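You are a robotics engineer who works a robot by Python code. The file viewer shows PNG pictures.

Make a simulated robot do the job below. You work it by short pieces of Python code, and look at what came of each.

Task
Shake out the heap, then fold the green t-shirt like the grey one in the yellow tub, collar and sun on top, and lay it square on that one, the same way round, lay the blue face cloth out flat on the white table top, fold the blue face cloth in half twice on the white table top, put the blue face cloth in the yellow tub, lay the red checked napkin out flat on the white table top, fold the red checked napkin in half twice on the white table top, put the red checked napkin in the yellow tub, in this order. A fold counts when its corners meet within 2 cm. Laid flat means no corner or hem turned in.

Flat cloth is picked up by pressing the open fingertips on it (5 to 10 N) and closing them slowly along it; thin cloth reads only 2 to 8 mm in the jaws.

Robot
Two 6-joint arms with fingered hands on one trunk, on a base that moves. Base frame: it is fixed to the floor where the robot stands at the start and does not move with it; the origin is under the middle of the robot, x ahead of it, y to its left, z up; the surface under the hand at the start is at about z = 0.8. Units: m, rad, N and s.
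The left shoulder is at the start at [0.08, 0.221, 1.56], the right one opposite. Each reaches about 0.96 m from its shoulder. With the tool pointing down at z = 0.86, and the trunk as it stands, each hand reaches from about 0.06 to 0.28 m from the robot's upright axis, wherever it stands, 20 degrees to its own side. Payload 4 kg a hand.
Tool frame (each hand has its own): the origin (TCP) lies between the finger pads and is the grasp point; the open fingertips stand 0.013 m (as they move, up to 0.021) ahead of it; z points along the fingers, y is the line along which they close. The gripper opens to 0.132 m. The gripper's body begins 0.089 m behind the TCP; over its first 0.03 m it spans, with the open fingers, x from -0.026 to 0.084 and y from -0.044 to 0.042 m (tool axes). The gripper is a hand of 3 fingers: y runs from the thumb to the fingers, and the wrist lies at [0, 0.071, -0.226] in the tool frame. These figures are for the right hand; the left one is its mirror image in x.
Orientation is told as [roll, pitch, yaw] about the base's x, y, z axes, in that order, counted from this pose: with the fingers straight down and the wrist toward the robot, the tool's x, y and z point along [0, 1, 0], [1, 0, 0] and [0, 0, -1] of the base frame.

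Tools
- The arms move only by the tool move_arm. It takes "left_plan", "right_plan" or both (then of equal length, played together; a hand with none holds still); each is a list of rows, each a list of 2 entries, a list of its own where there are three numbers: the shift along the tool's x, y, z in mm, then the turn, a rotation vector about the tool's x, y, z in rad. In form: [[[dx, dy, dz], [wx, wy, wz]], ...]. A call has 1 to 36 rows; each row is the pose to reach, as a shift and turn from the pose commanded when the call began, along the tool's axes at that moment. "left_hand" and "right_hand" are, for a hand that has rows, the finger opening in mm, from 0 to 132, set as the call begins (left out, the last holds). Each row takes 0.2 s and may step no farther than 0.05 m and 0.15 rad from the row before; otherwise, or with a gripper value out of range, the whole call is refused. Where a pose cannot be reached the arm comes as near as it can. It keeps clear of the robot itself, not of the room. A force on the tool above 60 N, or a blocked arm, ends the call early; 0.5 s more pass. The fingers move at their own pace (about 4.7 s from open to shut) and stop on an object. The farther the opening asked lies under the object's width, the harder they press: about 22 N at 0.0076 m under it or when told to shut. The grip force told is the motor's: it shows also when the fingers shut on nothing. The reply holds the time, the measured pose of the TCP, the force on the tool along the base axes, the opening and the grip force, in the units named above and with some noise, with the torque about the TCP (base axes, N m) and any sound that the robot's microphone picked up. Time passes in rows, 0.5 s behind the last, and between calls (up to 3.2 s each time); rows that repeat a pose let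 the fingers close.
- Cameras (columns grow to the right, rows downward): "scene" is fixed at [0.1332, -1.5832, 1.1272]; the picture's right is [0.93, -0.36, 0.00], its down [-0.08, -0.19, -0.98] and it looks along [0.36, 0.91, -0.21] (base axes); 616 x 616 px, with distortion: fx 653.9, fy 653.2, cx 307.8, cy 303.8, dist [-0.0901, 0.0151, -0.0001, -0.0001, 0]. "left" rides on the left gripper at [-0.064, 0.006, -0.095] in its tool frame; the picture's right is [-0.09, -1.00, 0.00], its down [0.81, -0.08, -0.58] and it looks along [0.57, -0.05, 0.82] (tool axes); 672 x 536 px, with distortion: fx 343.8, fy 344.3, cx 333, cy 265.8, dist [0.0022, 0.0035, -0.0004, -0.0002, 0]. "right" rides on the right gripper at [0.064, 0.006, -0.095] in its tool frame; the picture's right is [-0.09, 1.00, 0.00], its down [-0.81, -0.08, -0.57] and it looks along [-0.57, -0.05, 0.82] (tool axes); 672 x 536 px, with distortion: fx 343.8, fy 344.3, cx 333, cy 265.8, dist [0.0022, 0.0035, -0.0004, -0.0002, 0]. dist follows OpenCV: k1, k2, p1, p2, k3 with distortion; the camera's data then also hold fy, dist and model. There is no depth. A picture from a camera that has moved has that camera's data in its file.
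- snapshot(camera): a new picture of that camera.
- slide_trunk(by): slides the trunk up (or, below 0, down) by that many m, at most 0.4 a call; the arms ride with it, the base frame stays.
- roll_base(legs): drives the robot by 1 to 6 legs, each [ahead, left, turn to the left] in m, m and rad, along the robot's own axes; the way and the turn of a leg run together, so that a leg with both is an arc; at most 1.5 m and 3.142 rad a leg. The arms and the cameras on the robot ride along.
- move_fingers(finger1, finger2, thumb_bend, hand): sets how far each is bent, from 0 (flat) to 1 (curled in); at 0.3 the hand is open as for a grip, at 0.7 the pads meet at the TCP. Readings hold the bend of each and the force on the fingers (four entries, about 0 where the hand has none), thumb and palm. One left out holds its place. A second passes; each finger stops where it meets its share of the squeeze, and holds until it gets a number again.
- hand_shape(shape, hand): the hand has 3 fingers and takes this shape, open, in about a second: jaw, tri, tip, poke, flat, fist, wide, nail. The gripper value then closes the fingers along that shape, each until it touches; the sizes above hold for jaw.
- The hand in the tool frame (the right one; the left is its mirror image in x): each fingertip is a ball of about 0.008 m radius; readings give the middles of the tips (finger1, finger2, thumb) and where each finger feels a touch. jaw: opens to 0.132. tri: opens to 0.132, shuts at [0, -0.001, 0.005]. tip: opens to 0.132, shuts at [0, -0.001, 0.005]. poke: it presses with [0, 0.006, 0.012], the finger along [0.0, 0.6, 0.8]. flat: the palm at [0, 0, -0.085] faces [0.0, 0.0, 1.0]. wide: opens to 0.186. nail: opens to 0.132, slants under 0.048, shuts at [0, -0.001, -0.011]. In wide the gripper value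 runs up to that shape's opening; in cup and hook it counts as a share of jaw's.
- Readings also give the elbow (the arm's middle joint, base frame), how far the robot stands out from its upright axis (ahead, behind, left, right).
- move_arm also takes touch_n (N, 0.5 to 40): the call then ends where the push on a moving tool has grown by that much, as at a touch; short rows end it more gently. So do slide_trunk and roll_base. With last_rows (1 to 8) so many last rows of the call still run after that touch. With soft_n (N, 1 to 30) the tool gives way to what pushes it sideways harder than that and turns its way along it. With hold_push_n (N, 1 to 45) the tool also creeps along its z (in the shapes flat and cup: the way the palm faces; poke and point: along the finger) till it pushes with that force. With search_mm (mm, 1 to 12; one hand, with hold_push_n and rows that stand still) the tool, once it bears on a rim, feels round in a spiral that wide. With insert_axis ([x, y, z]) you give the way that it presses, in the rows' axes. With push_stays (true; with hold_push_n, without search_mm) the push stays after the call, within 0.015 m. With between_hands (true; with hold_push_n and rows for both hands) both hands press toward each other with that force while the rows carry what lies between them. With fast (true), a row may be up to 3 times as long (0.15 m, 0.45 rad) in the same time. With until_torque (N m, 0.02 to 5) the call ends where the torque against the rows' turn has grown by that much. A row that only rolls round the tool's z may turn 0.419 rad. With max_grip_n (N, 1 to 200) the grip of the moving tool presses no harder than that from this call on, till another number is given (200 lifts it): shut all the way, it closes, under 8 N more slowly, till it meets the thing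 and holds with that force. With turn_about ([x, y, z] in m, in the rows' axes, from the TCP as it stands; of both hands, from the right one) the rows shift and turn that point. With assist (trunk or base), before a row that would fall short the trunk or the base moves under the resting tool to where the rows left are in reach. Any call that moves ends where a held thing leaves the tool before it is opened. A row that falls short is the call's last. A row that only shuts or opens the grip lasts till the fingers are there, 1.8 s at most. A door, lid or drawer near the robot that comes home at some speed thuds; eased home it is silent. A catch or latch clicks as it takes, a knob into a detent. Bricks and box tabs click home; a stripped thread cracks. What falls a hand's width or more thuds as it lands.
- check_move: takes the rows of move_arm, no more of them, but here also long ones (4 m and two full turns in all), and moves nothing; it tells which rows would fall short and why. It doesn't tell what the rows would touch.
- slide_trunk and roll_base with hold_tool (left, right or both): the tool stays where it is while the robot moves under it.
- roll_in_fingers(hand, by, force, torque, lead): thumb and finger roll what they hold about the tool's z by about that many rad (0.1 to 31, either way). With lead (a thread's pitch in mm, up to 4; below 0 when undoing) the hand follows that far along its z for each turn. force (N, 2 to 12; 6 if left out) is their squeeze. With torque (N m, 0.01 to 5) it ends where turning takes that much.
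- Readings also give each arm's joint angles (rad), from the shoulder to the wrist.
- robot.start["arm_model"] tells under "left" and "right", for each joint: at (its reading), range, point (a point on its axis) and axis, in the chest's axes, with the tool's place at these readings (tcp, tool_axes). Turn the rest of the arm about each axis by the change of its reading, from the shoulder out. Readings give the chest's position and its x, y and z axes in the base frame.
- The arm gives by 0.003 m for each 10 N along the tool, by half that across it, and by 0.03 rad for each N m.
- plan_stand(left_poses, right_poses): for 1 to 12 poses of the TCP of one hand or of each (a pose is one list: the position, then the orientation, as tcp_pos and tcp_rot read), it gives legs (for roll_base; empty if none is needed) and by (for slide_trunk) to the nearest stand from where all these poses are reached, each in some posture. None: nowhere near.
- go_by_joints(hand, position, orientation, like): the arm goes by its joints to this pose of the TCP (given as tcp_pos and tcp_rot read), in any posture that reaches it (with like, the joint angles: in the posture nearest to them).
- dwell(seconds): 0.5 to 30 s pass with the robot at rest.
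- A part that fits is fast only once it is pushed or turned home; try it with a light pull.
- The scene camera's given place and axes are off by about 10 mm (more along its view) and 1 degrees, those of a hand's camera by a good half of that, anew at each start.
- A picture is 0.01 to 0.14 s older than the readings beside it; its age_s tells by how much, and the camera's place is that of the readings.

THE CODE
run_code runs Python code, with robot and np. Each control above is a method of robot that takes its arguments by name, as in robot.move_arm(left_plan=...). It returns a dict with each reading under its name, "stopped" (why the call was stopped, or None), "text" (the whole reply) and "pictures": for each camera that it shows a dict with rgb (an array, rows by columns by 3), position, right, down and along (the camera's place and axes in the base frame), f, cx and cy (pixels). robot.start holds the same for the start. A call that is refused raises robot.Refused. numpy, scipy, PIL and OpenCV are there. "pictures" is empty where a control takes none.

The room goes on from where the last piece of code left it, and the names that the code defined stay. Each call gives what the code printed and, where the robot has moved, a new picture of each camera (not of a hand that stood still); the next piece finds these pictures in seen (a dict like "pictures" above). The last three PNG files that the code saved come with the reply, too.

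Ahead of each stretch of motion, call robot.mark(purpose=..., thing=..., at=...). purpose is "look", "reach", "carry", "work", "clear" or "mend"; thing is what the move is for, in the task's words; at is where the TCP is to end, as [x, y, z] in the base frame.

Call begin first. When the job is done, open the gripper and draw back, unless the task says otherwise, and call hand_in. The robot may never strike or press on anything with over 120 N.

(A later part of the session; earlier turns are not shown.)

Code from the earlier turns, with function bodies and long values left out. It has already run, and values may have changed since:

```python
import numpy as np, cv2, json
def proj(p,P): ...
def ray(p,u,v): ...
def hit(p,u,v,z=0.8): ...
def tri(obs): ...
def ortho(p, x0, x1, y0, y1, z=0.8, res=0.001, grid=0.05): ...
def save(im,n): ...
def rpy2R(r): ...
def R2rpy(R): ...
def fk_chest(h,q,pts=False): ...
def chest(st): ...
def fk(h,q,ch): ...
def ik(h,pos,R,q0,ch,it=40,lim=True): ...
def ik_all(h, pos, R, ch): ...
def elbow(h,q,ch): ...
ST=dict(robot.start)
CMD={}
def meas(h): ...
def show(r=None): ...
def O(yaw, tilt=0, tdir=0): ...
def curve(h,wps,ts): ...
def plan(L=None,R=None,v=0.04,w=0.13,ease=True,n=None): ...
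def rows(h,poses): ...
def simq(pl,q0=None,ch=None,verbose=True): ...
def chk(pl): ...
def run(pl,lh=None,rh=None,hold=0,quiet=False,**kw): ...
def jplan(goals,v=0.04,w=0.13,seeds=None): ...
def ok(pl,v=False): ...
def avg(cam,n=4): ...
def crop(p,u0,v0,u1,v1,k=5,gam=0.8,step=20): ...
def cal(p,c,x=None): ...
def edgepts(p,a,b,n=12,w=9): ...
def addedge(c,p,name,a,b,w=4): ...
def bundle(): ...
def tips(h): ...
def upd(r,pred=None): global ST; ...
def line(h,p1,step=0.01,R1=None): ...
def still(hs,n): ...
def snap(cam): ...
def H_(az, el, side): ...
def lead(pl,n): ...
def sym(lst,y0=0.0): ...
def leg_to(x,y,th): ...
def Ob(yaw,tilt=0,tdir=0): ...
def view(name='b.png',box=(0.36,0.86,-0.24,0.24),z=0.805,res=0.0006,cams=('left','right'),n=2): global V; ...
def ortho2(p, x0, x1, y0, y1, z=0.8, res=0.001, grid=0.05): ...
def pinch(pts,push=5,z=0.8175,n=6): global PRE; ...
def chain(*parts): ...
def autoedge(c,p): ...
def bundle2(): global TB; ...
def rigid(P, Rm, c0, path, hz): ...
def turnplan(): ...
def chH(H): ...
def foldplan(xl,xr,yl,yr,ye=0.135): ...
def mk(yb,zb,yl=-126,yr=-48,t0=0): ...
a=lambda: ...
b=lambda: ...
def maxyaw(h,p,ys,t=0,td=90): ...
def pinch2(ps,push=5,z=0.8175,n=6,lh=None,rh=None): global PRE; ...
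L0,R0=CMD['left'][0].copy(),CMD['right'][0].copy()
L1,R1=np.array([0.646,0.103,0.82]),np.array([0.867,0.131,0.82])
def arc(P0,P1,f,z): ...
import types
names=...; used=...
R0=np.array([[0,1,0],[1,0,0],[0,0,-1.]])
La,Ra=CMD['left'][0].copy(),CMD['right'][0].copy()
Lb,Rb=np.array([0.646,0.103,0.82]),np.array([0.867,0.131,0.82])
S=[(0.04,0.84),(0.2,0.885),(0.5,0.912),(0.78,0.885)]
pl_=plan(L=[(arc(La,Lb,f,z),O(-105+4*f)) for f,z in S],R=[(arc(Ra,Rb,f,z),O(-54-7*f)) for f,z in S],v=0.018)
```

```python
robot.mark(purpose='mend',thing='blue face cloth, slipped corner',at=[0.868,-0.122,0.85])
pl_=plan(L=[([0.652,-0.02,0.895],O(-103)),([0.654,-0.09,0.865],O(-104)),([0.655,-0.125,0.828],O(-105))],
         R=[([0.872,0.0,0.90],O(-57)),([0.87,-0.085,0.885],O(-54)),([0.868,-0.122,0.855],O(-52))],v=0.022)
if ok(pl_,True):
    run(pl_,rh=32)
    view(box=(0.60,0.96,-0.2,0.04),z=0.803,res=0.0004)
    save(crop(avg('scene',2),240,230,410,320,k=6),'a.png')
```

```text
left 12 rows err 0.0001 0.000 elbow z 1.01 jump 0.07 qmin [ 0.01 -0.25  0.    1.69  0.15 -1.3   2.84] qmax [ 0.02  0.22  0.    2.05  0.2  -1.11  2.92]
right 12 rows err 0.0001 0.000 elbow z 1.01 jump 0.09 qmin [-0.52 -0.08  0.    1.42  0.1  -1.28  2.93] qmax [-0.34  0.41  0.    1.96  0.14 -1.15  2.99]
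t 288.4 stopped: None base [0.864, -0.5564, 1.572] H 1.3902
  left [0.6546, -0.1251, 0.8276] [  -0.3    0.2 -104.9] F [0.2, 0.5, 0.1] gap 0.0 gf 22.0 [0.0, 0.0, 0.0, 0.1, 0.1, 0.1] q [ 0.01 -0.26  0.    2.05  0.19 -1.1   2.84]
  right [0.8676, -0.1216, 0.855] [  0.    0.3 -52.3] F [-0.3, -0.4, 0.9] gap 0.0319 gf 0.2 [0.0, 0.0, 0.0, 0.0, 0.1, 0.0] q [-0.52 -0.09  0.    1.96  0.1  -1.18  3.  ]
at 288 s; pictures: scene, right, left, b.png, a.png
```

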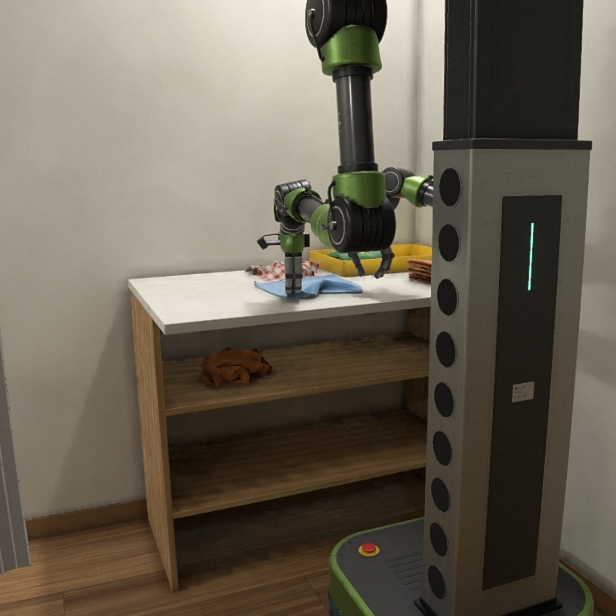

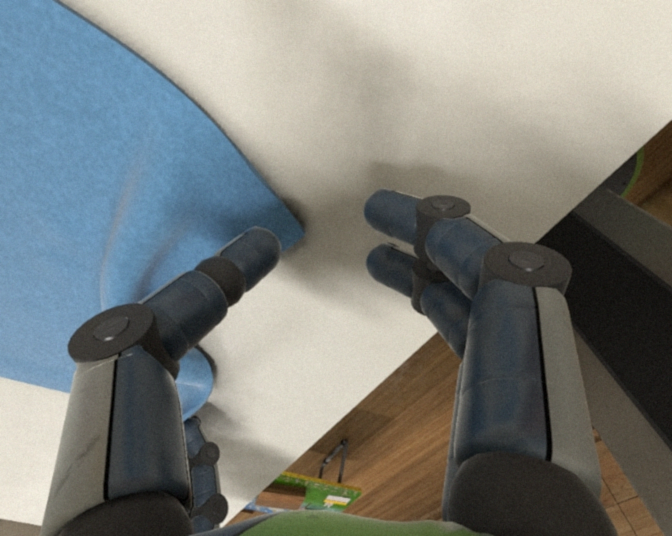

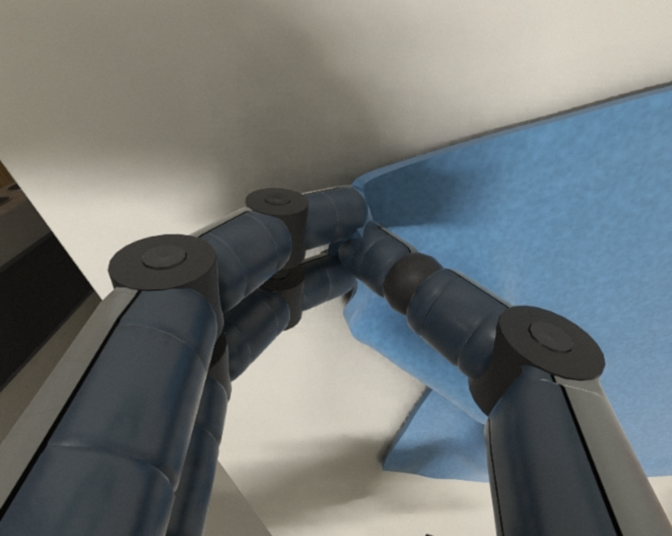

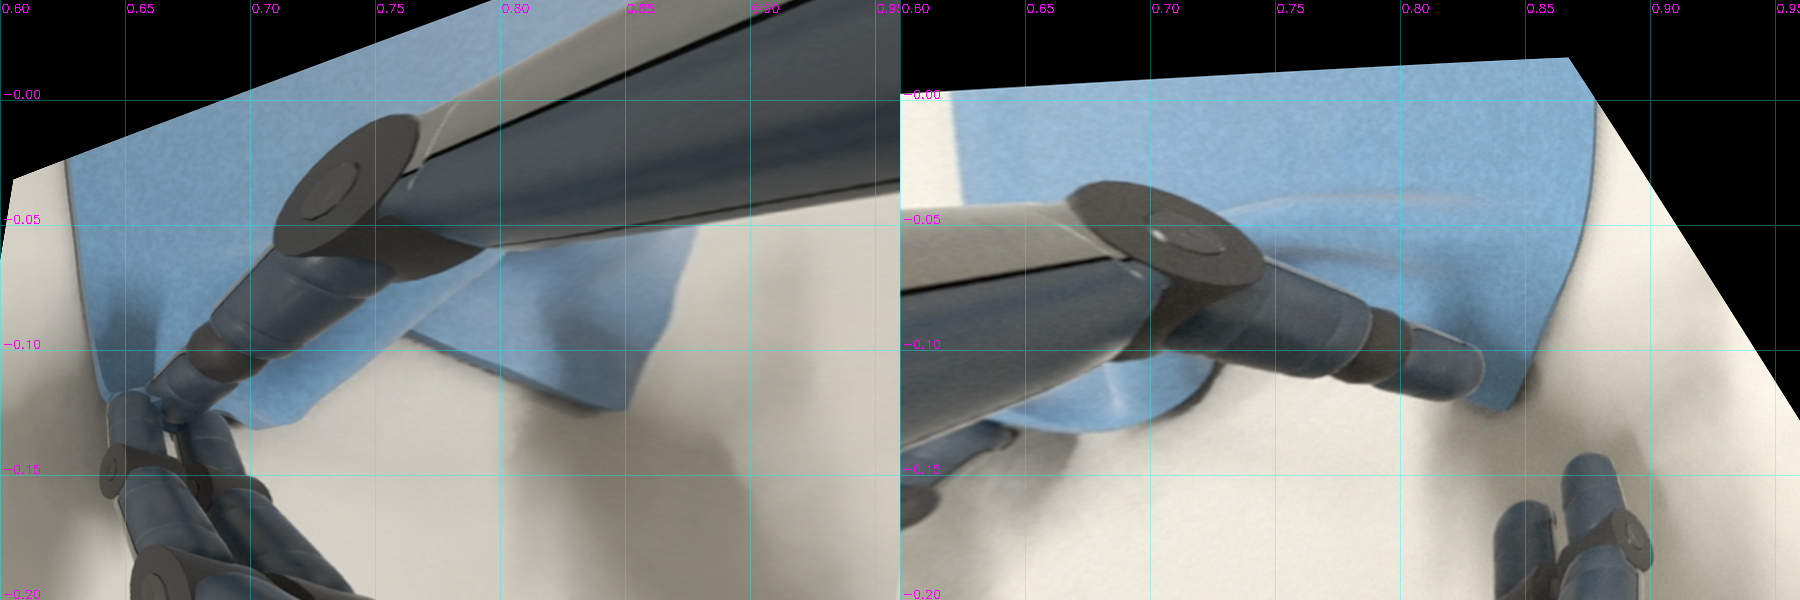

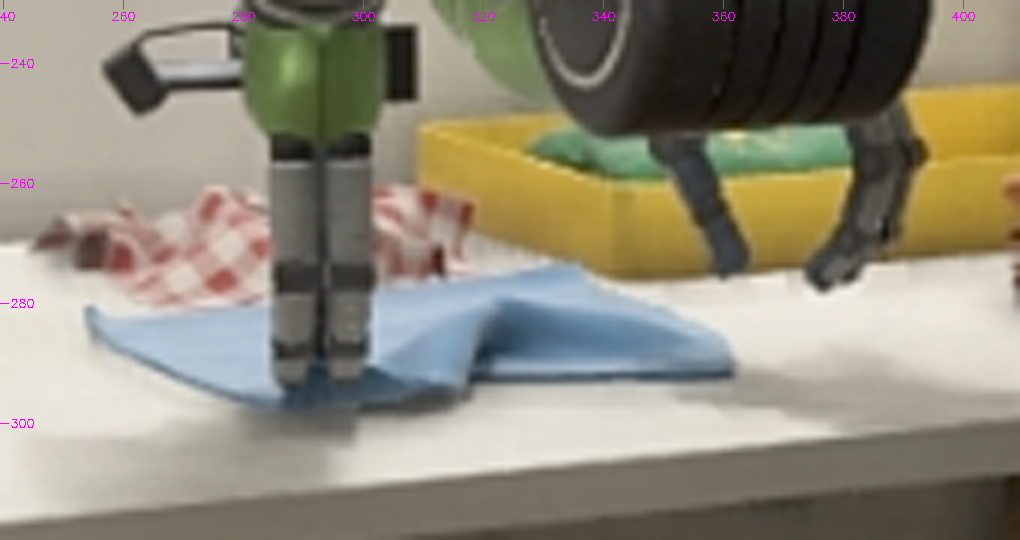

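```python
pl_=plan(R=[([0.8395,-0.1005,0.833],O(-22))],v=0.015)
run(pl_,quiet=True)
pinch2({'right':((0.8395,-0.1005),O(-22))},push=8,z=0.817,n=7)
print(ST['right_fingertips'])
```

```text
t 292.3 stopped: None base [0.864, -0.5564, 1.572] H 1.3902
  left [0.6546, -0.1251, 0.8278] [  -0.4    0.2 -104.9] F [0.1, 0.5, 0.1] gap 0.0 gf 21.9 [0.0, 0.0, 0.0, 0.0, 0.0, 0.0] q [ 0.01 -0.26  0.    2.05  0.19 -1.1   2.84]
  right [0.8385, -0.1006, 0.8162] [  0.   0. -22.] F [-0.2, -1.2, 6.1] gap 0.031 gf 0.1 [0.0, 0.0, 0.0, 0.0, 0.1, 0.0] q [-0.47  0.03  0.    1.73  0.46 -1.23  2.39]
t 295.5 stopped: None base [0.864, -0.5564, 1.572] H 1.3902
  left [0.6545, -0.125, 0.8278] [  -0.3    0.2 -104.9] F [0.1, 0.5, 0.2] gap 0.0 gf 22.1 [0.0, 0.0, 0.0, 0.1, 0.1, 0.0] q [ 0.01 -0.26  0.    2.05  0.19 -1.11  2.84]
  right [0.8391, -0.1006, 0.8155] [  0.   -0.1 -22. ] F [-0.3, -1.8, 7.7] gap 0.0009 gf 22.1 [0.0, 0.0, 0.1, 0.0, 0.0, 0.0] q [-0.47  0.03  0.    1.72  0.46 -1.23  2.39]
[[0.0123, 0.0056, 0.0049], [-0.0114, 0.004, 0.0062], [0.0007, -0.0124, 0.0032]]
at 296 s; pictures: scene, right, a.png
```

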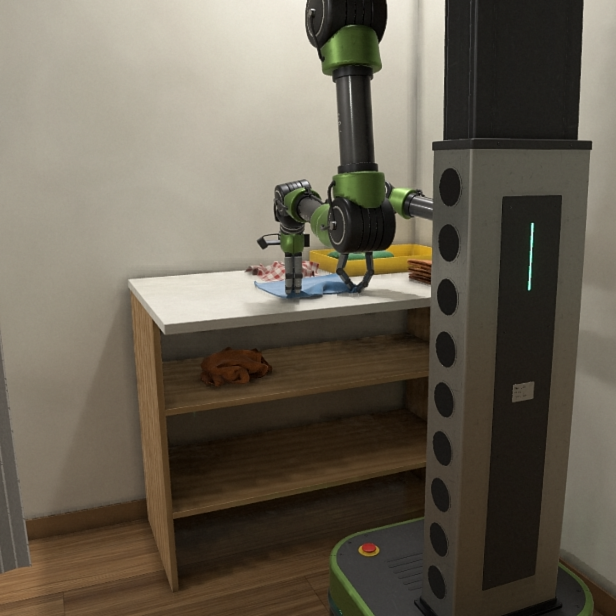

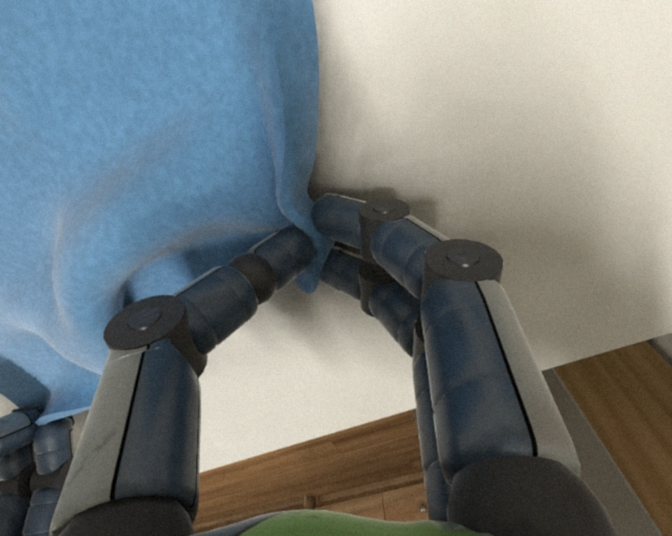

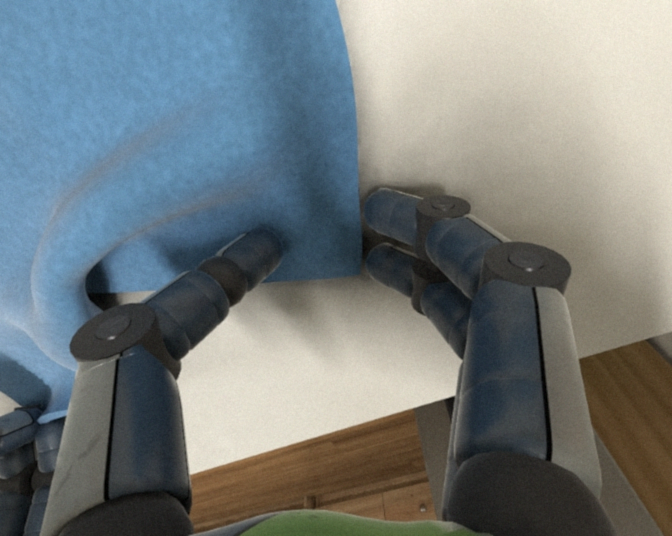

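```python
La,Ra=np.array([0.653,-0.122,0.83]),np.array([0.857,-0.108,0.83])
Lb,Rb=np.array([0.646,0.112,0.82]),np.array([0.851,0.108,0.82])
S=[(0.03,0.842),(0.2,0.885),(0.5,0.908),(0.78,0.882)]
pl_=plan(L=[(arc(La,Lb,f,z),O(-105+3*f)) for f,z in S],R=[(arc(Ra,Rb,f,z),O(-20-32*f)) for f,z in S],v=0.018)
if ok(pl_,True):
    robot.mark(purpose='work',thing='blue face cloth, first fold',at=list(Lb))
    run(pl_)
    view(box=(0.58,0.98,-0.12,0.2),z=0.803,res=0.0005)
    save(crop(avg('scene',2),240,230,410,320,k=6),'a.png')
```

```text
left 15 rows err 0.0001 0.000 elbow z 1.01 jump 0.07 qmin [ 0.02 -0.24  0.    1.61  0.16 -1.34  2.84] qmax [ 0.02  0.27  0.    2.06  0.2  -1.12  2.9 ]
right 15 rows err 0.0001 0.000 elbow z 1.02 jump 0.07 qmin [-0.46  0.03  0.    1.41  0.3  -1.39  2.36] qmax [-0.35  0.41  0.    1.83  0.48 -1.18  2.68]
t 299.1 stopped: None base [0.864, -0.5564, 1.572] H 1.3902
  left [0.648, 0.0611, 0.8821] [ 1.00e-01  2.00e-01 -1.03e+02] F [0.5, -0.3, 0.6] gap 0.0 gf 22.0 [0.0, 0.0, 0.1, 0.1, 0.0, 0.0] q [ 0.02  0.25  0.    1.65  0.17 -1.21  2.89]
  right [0.852, 0.0602, 0.8788] [  0.3  -0.1 -44.7] F [-0.6, -1.3, 0.3] gap 0.0005 gf 22.1 [0.1, 0.1, 0.1, 0.1, 0.0, 0.1] q [-0.36  0.39  0.    1.44  0.29 -1.18  2.68]
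at 299 s; pictures: scene, right, left, b.png, a.png
```

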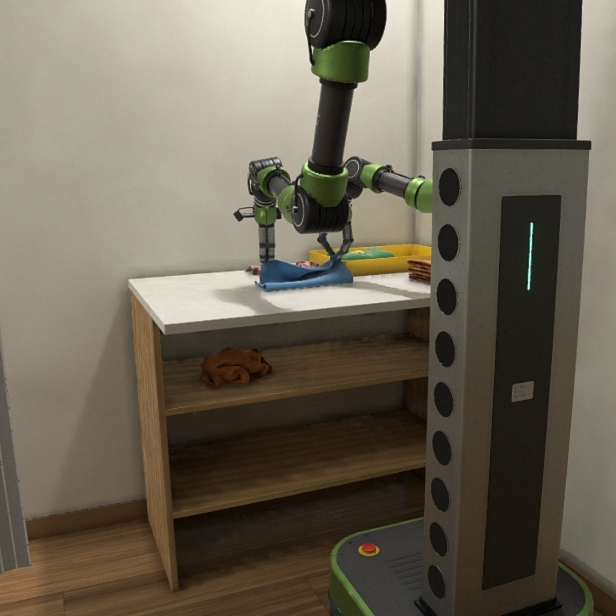

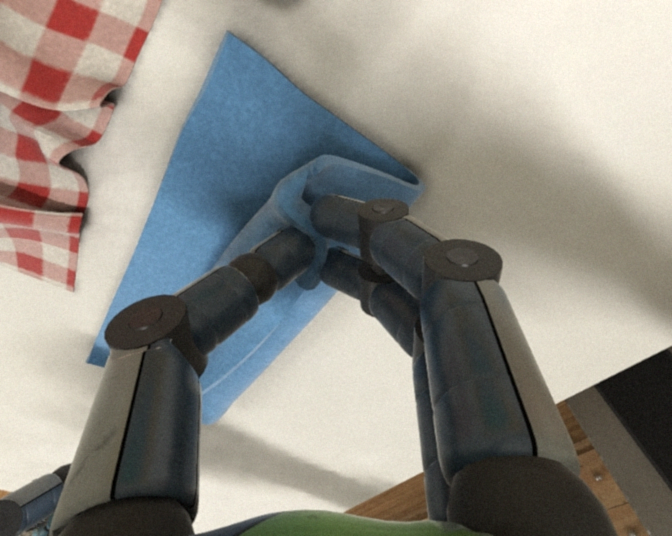

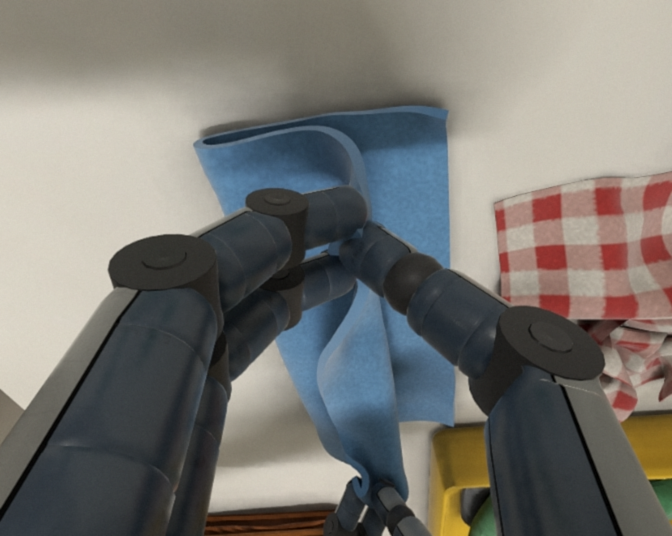

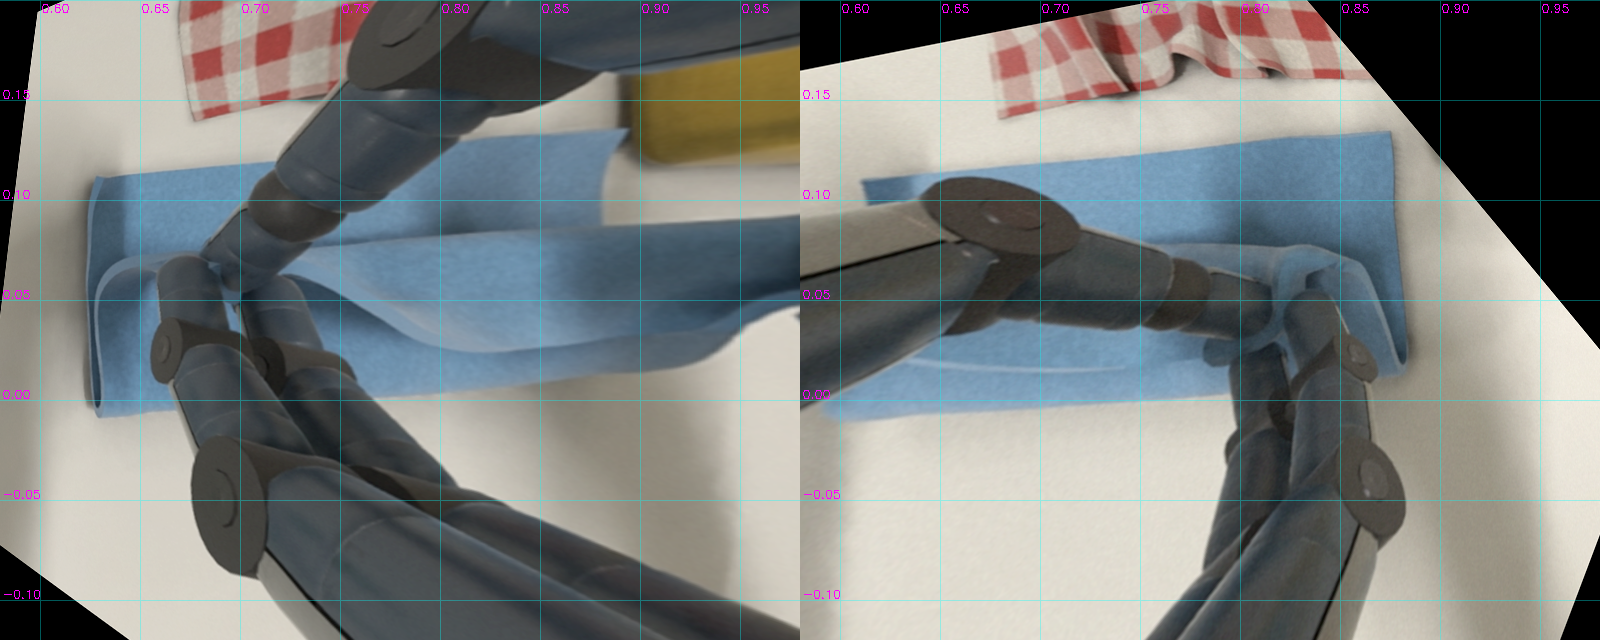

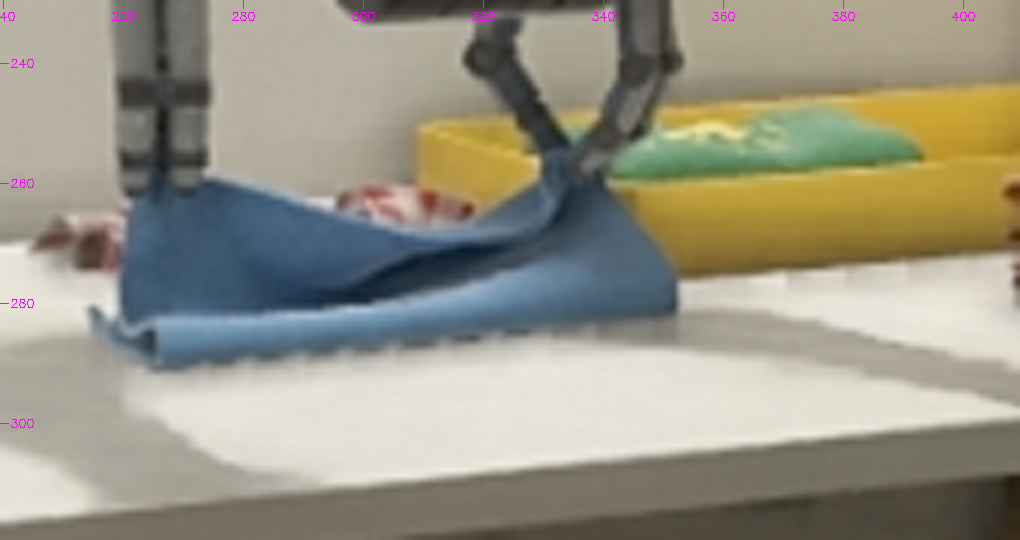

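```python
pl_=plan(L=[([0.648,0.02,0.915],None),([0.650,-0.035,0.91],None),([0.650,-0.035,0.885],None),([0.648,0.01,0.872],None),([0.645,0.06,0.858],None)],
         R=[([0.857,0.025,0.91],None),([0.862,-0.02,0.903],O(-45)),([0.862,-0.02,0.88],O(-47)),([0.860,0.02,0.868],O(-52)),([0.857,0.068,0.856],O(-57))],v=0.018)
if ok(pl_,True):
    run(pl_)
    view(box=(0.58,0.98,-0.12,0.2),z=0.808,res=0.0005)
    save(crop(avg('scene',2),240,230,410,320,k=6),'a.png')
```

```text
left 15 rows err 0.0001 0.000 elbow z 1.02 jump 0.07 qmin [ 0.02  0.02  0.    1.57  0.16 -1.35  2.87] qmax [ 0.03  0.25  0.    1.99  0.18 -1.14  2.92]
right 15 rows err 0.0001 0.000 elbow z 1.03 jump 0.07 qmin [-0.4   0.19  0.    1.35  0.15 -1.32  2.69] qmax [-0.36  0.39  0.    1.76  0.29 -1.06  2.9 ]
t 302.8 stopped: None base [0.864, -0.5564, 1.572] H 1.3902
  left [0.6448, 0.0597, 0.8575] [-1.000e-01 -1.000e-01 -1.025e+02] F [0.6, -0.4, 0.6] gap 0.0 gf 21.8 [0.0, 0.0, 0.0, 0.0, 0.0, 0.1] q [ 0.02  0.24  0.    1.59  0.17 -1.15  2.88]
  right [0.8569, 0.0679, 0.8557] [ -0.3   0.  -57.2] F [-0.7, -1.5, 1.1] gap 0.0004 gf 22.5 [0.0, 0.0, 0.0, 0.1, 0.0, 0.1] q [-0.37  0.38  0.    1.38  0.15 -1.07  2.91]
at 303 s; pictures: scene, right, left, b.png, a.png
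```

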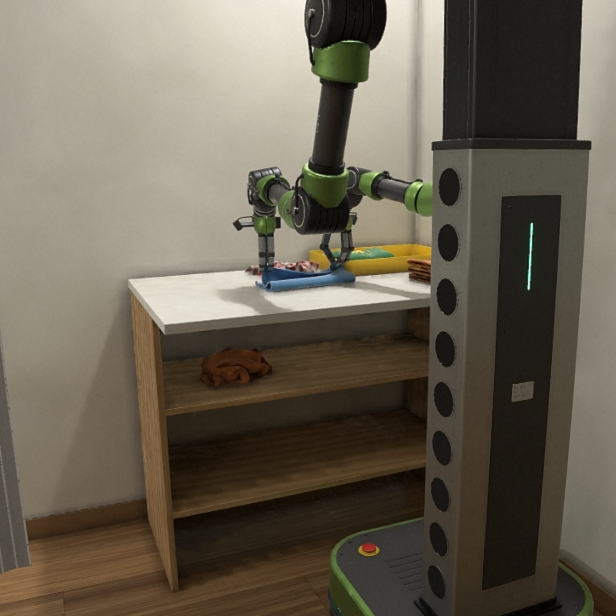

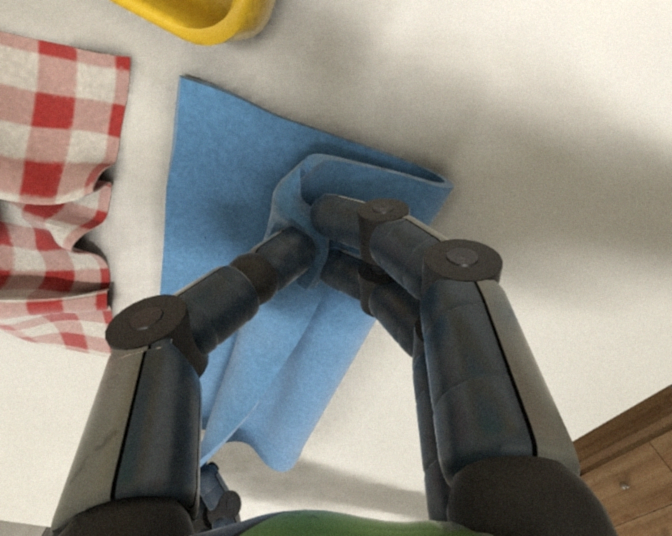

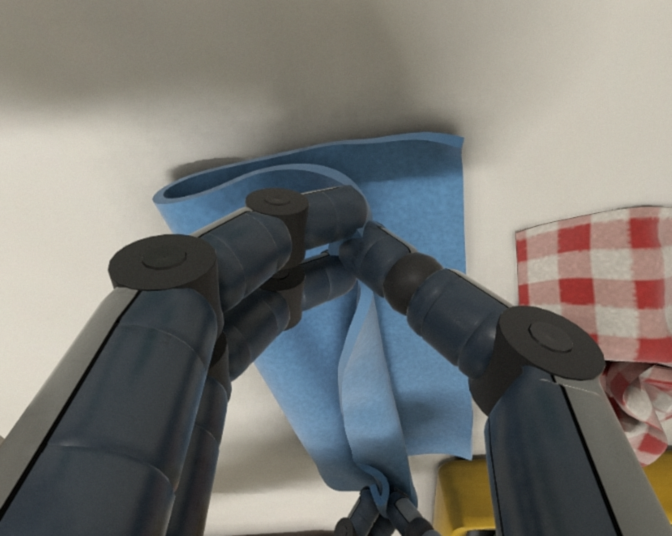

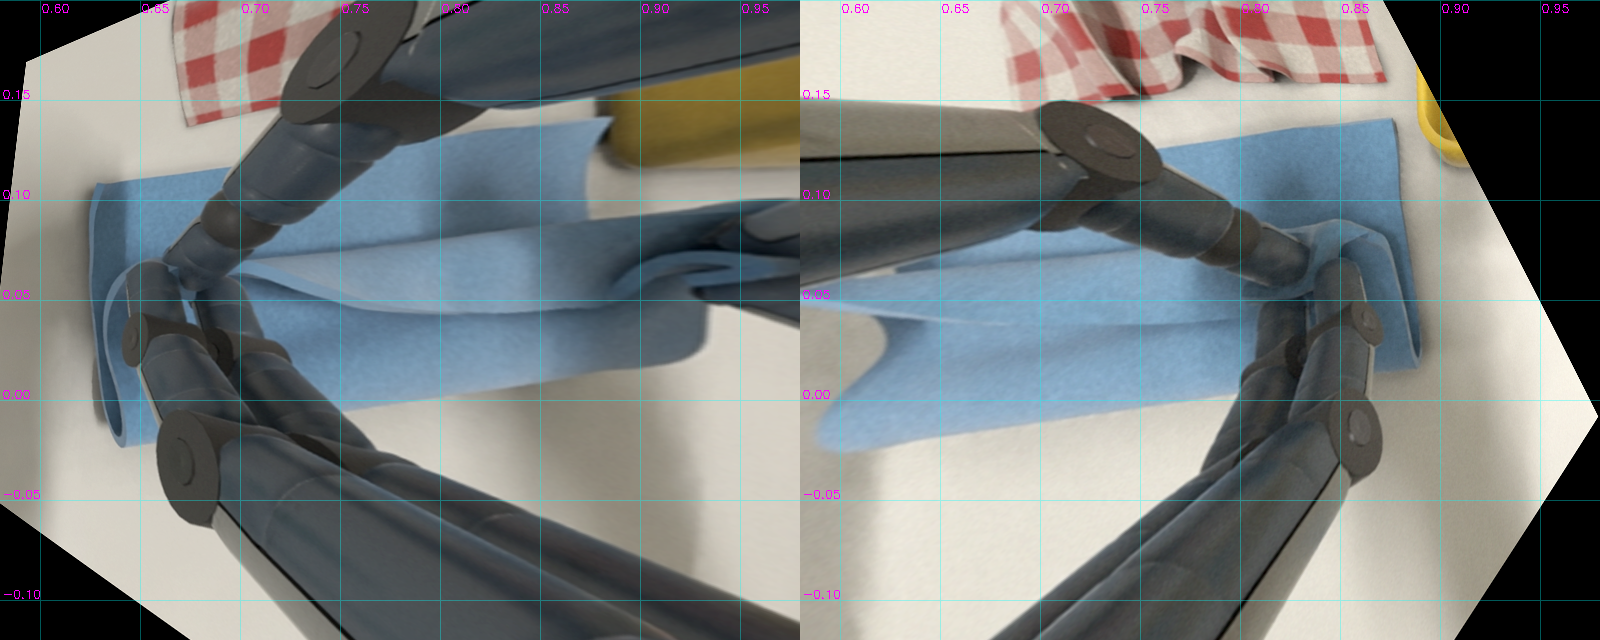

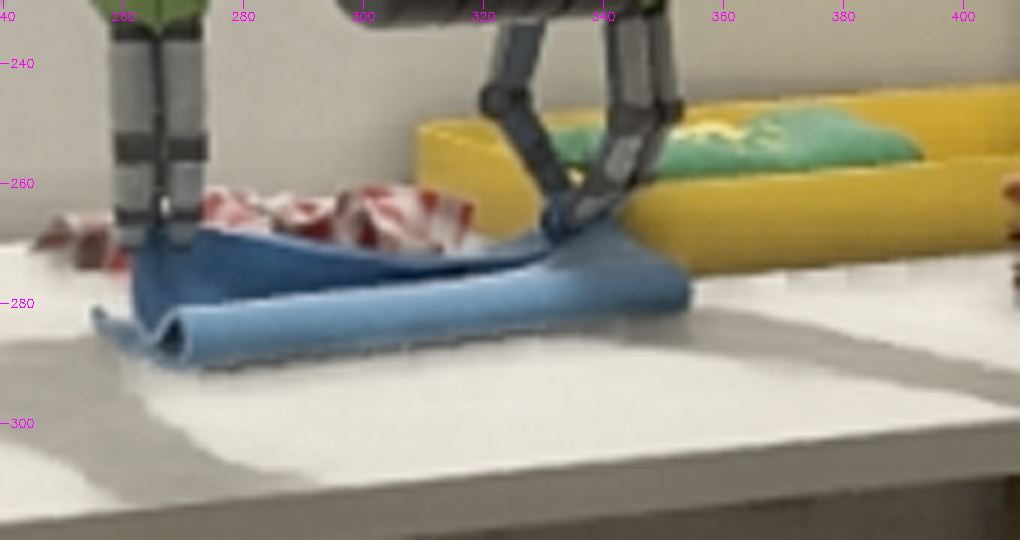

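```python
pl_=plan(L=[([0.643,0.082,0.843],O(-102,-10,90)),([0.642,0.097,0.827],O(-102,-20,90))],
         R=[([0.856,0.093,0.843],O(-60,-9,90)),([0.854,0.111,0.828],O(-62,-17,90))],v=0.01,w=0.08)
if ok(pl_,True):
    run(pl_)
    view(box=(0.58,0.94,-0.06,0.18),z=0.808,res=0.0004)
    save(crop(avg('scene',2),240,230,410,320,k=6),'a.png')
```

```text
left 7 rows err 0.0000 0.000 elbow z 1.04 jump 0.13 qmin [ 0.02  0.27  0.    0.94  0.15 -1.23  2.89] qmax [ 0.02  0.61  0.    1.54  0.17 -1.15  2.91]
right 7 rows err 0.0001 0.000 elbow z 1.06 jump 0.16 qmin [-0.36  0.42  0.    0.58  0.16 -1.08  2.91] qmax [-0.32  0.81  0.    1.31  0.23 -0.99  2.94]
t 305.2 stopped: None base [0.864, -0.5564, 1.572] H 1.3902
  left [0.6421, 0.0968, 0.8273] [   4.4  -19.4 -103. ] F [0.0, 0.2, 1.1] gap 0.0 gf 21.9 [0.1, 0.0, 0.1, 0.1, 0.0, 0.0] q [ 0.02  0.59  0.    1.    0.15 -1.25  2.91]
  right [0.854, 0.1118, 0.8279] [ -8.  -14.9 -61.2] F [-1.3, -1.5, 1.8] gap 0.0002 gf 22.3 [0.0, 0.0, 0.1, 0.1, 0.1, 0.0] q [-0.32  0.77  0.    0.66  0.22 -1.02  2.95]
at 305 s; pictures: scene, right, left, b.png, a.png
```

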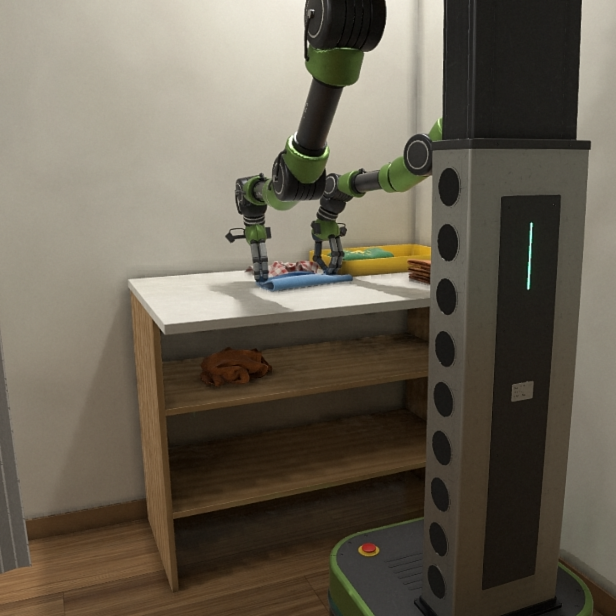

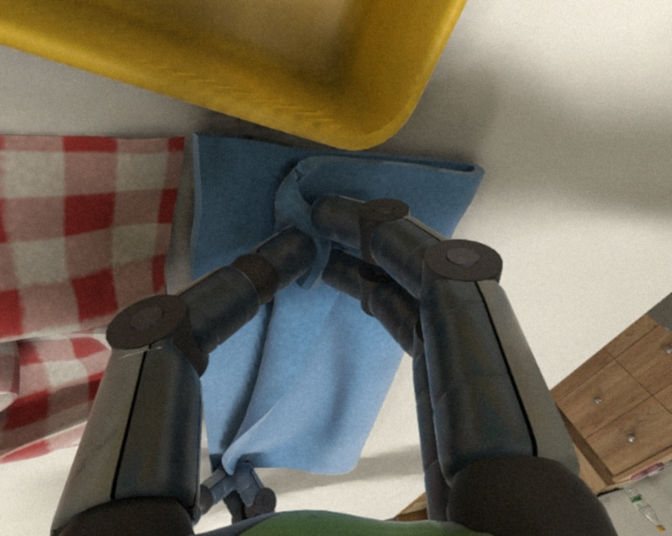

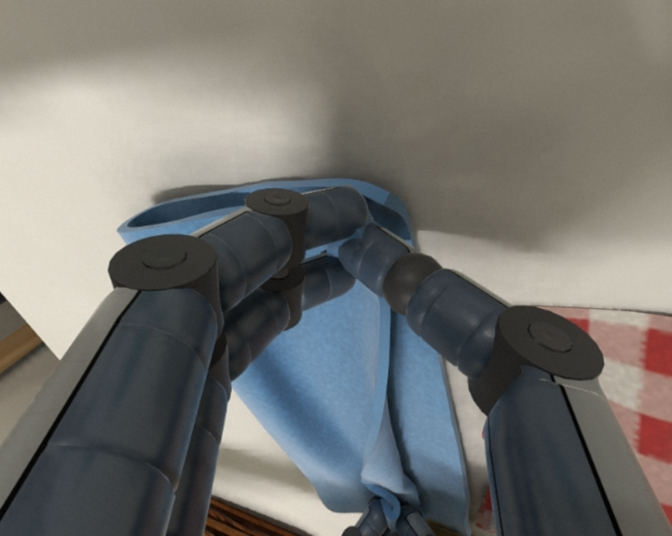

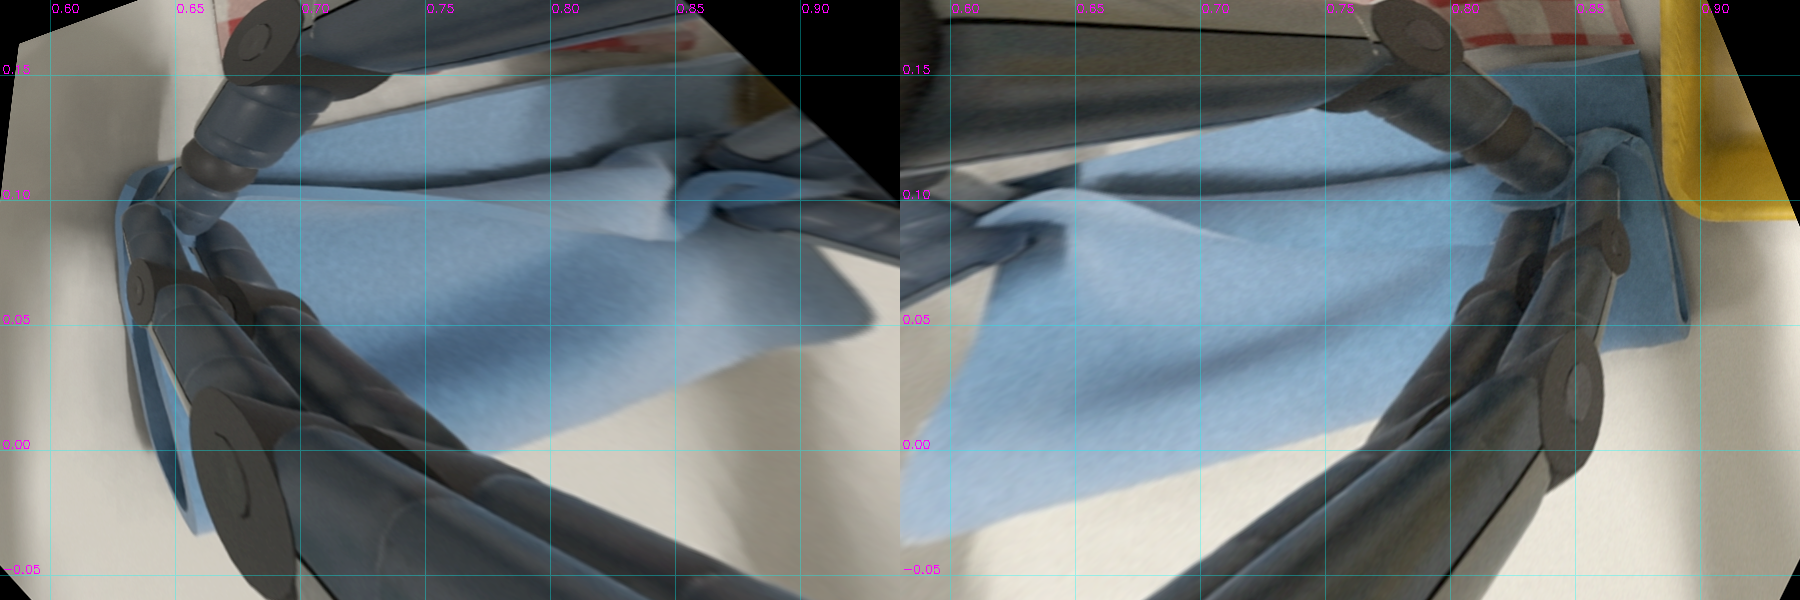

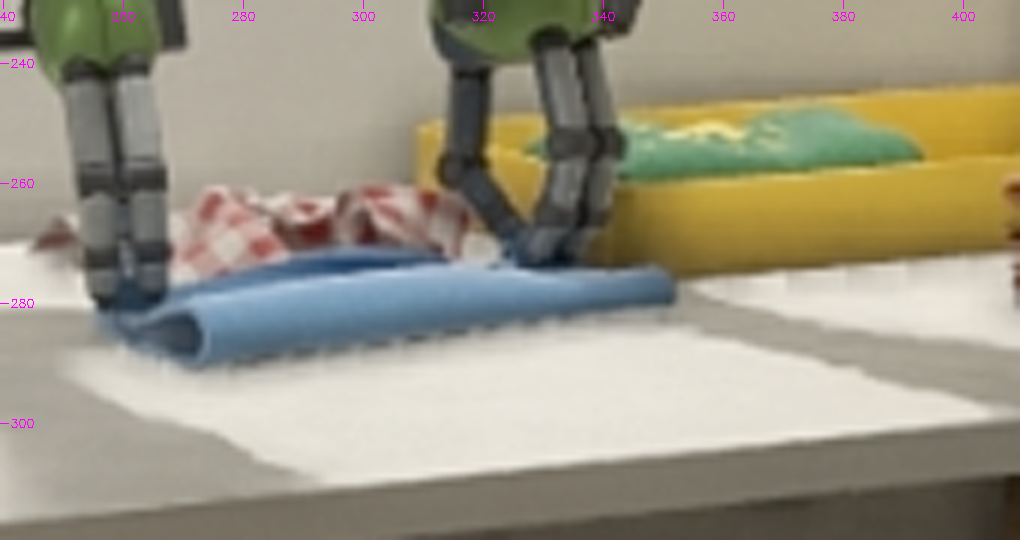

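```python
PL=cal(avg('left',4),'left');PR=cal(avg('right',4),'right')
save(crop(PL,100,150,480,330,k=4),'a.png');save(crop(PR,170,110,500,310,k=4),'b.png')
save(np.hstack([crop(PL,290,400,500,536,k=4),crop(PR,180,400,390,536,k=4)]),'c.png')
```

```text
at 305 s; pictures: a.png, b.png, c.png
```

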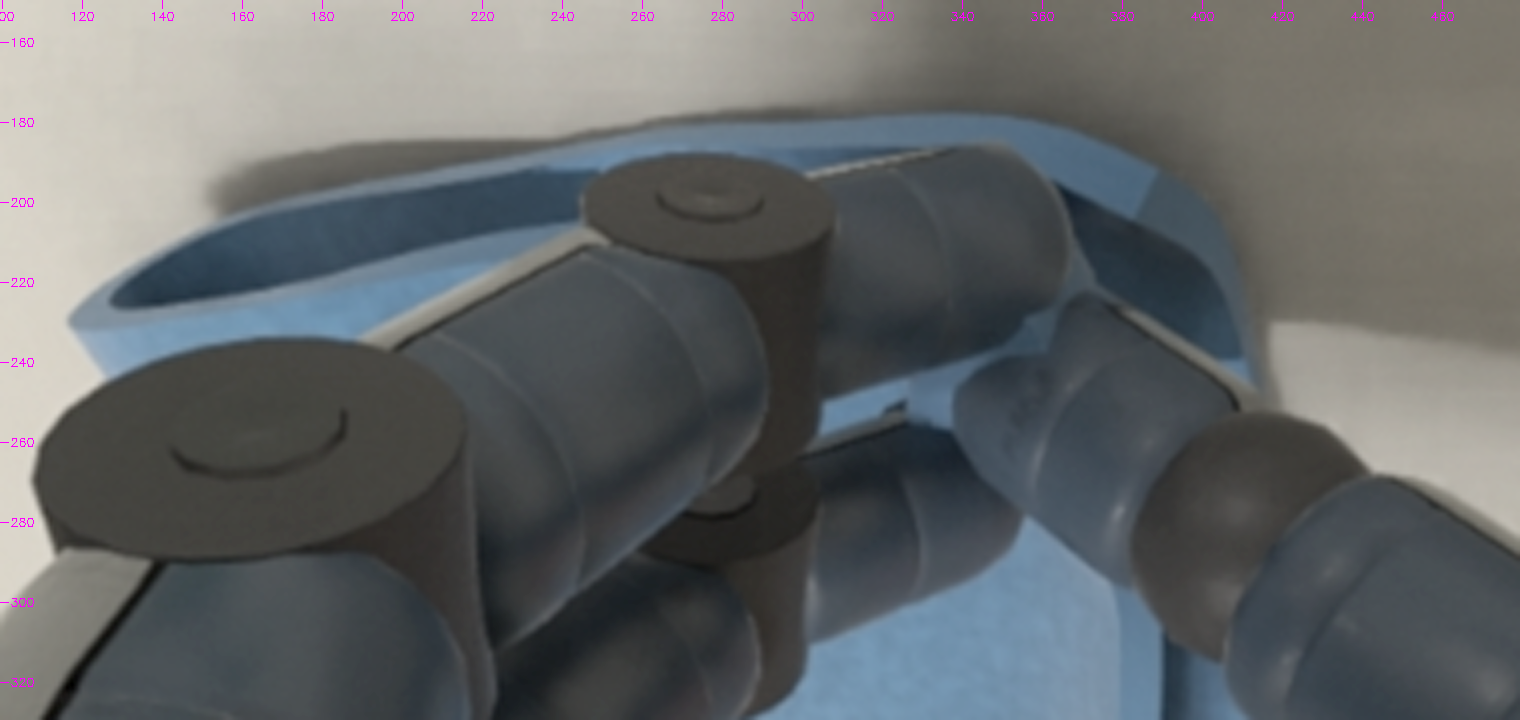

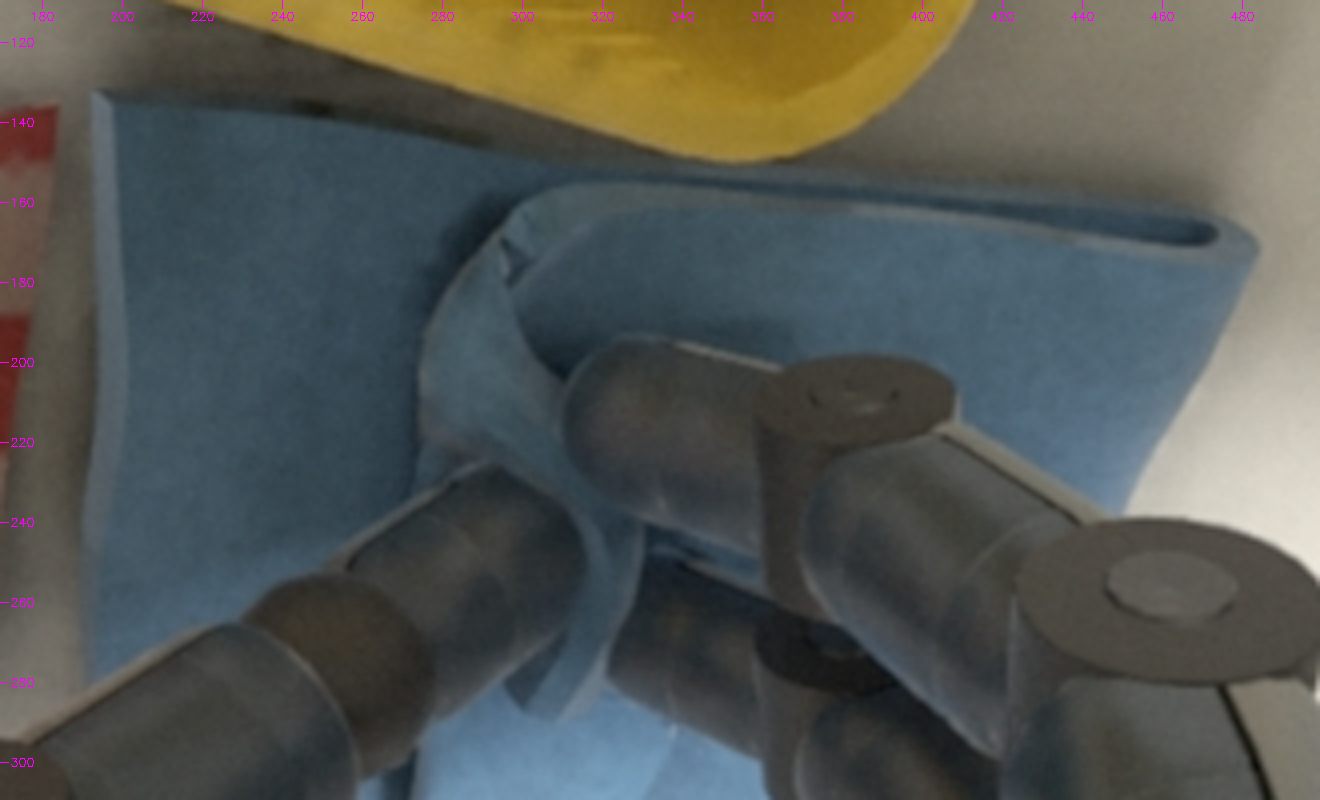

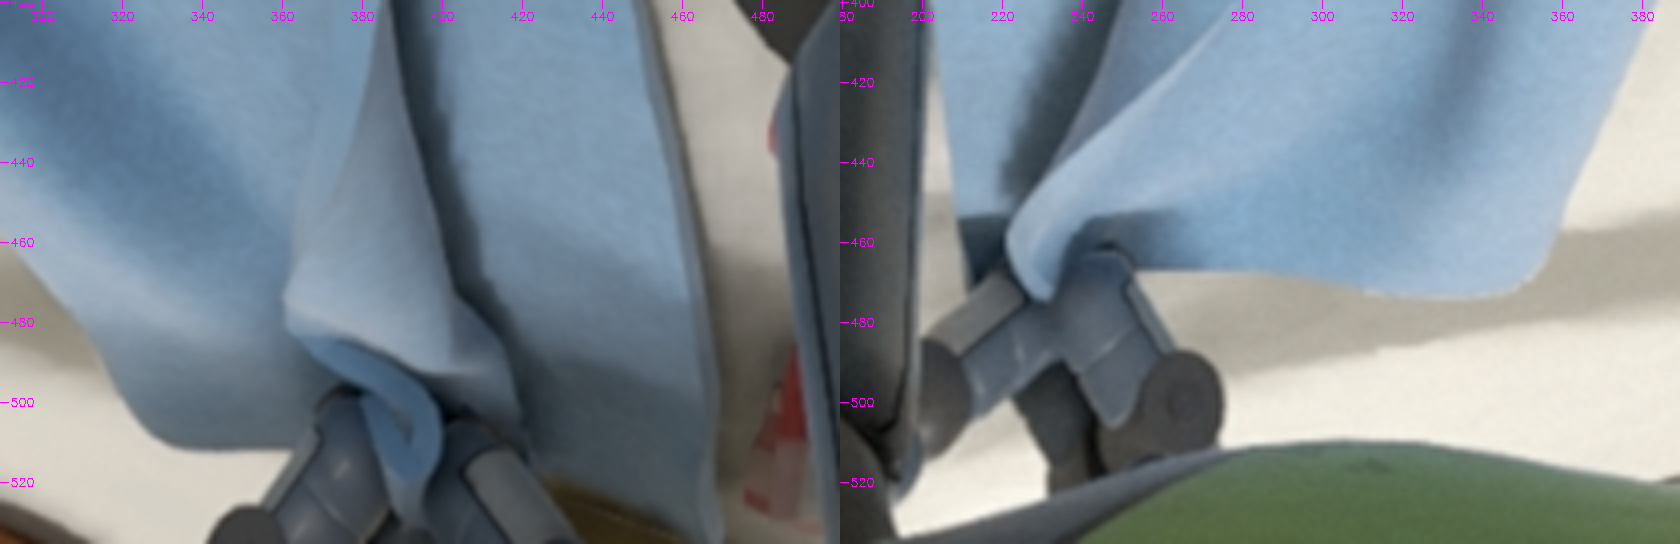

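```python
FLc=hit(PL,387,197,0.815);LL=hit(PL,117,230,0.817);FRc=hit(PR,195,133,0.81);RL=hit(PR,484,170,0.81)
print(FLc,LL,np.linalg.norm(FLc-LL));print(FRc,RL,np.linalg.norm(FRc-RL),np.linalg.norm(FRc-FLc),np.linalg.norm(RL-LL))
print(tri([(PL,117,230),(PR,353,470)]),tri([(PL,330,510),(PR,484,170)]))
print(PL['position'],PR['position'])
```

```text
[0.62854089 0.1074828  0.815     ] [ 0.65115602 -0.01915426  0.817     ] 0.12865608883397886
[0.87630767 0.15975416 0.81      ] [0.89541479 0.04779051 0.81      ] 0.11358231289659251 0.25326996171939486 0.25336327968947847
(array([ 0.64286969, -0.00097958,  0.82913304]), [array([-1.5,  0.6]), array([-0.5, -0.6])]) (array([0.89709903, 0.05765016, 0.81825373]), [array([-1.1,  0.7]), array([-2.3, -1.1])])
[0.58403525 0.13033793 0.91099702] [0.91742994 0.16416799 0.92370171]
at 305 s; pictures: none, as the robot has not moved
```

```python
def CF(o,ang):
    e1=np.array([np.cos(np.radians(ang)),np.sin(np.radians(ang))]);e2=np.array([-e1[1],e1[0]])
    return lambda a,b,z: np.r_[np.array(o)+a*e1+b*e2,z]
F=CF((0.6285,0.1075),12)
pl_=plan(L=[(F(.011,-.05,.875),O(-102,-8,90)),(F(.011,-.095,.912),O(-102)),(F(.011,-.138,.91),None),(F(.011,-.138,.888),None),(F(.011,-.097,.873),None),(F(.011,-.05,.858),None)],
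         R=[(F(.2215,-.075,.872),O(-55,-7,90)),(F(.2215,-.11,.908),O(-47)),(F(.2215,-.153,.903),O(-43)),(F(.2215,-.153,.88),O(-45)),(F(.2215,-.115,.866),O(-50)),(F(.2215,-.078,.852),O(-55))],v=0.02)
if ok(pl_,True):
    robot.mark(purpose='mend',thing='blue face cloth, even up the first fold',at=list(F(.2215,-.066,.828)))
    run(pl_)
    view(box=(0.58,0.94,-0.06,0.18),z=0.81,res=0.0004)
    save(crop(avg('scene',2),240,230,410,320,k=6),'a.png')
```

```text
left 16 rows err 0.0002 0.000 elbow z 1.02 jump 0.17 qmin [-0.03  0.05  0.    1.04  0.12 -1.34  2.9 ] qmax [ 0.02  0.57  0.    1.96  0.16 -1.14  2.98]
right 16 rows err 0.0001 0.000 elbow z 1.03 jump 0.19 qmin [-0.35  0.24  0.    0.72  0.19 -1.32  2.7 ] qmax [-0.32  0.75  0.    1.7   0.3  -1.04  2.94]
t 309.0 stopped: None base [0.864, -0.5564, 1.572] H 1.3902
  left [0.6496, 0.0609, 0.8579] [-1.000e-01 -2.000e-01 -1.022e+02] F [1.1, -0.8, 0.0] gap 0.0 gf 21.2 [0.0, 0.1, 0.0, 0.0, 0.0, 0.1] q [ 0.01  0.24  0.    1.59  0.16 -1.15  2.9 ]
  right [0.8622, 0.0761, 0.8522] [  0.   -0.1 -54.8] F [-0.4, -1.2, 0.8] gap 0.0002 gf 21.7 [0.0, 0.0, 0.0, 0.0, 0.1, 0.1] q [-0.35  0.4   0.    1.34  0.19 -1.07  2.84]
at 309 s; pictures: scene, right, left, b.png, a.png
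```

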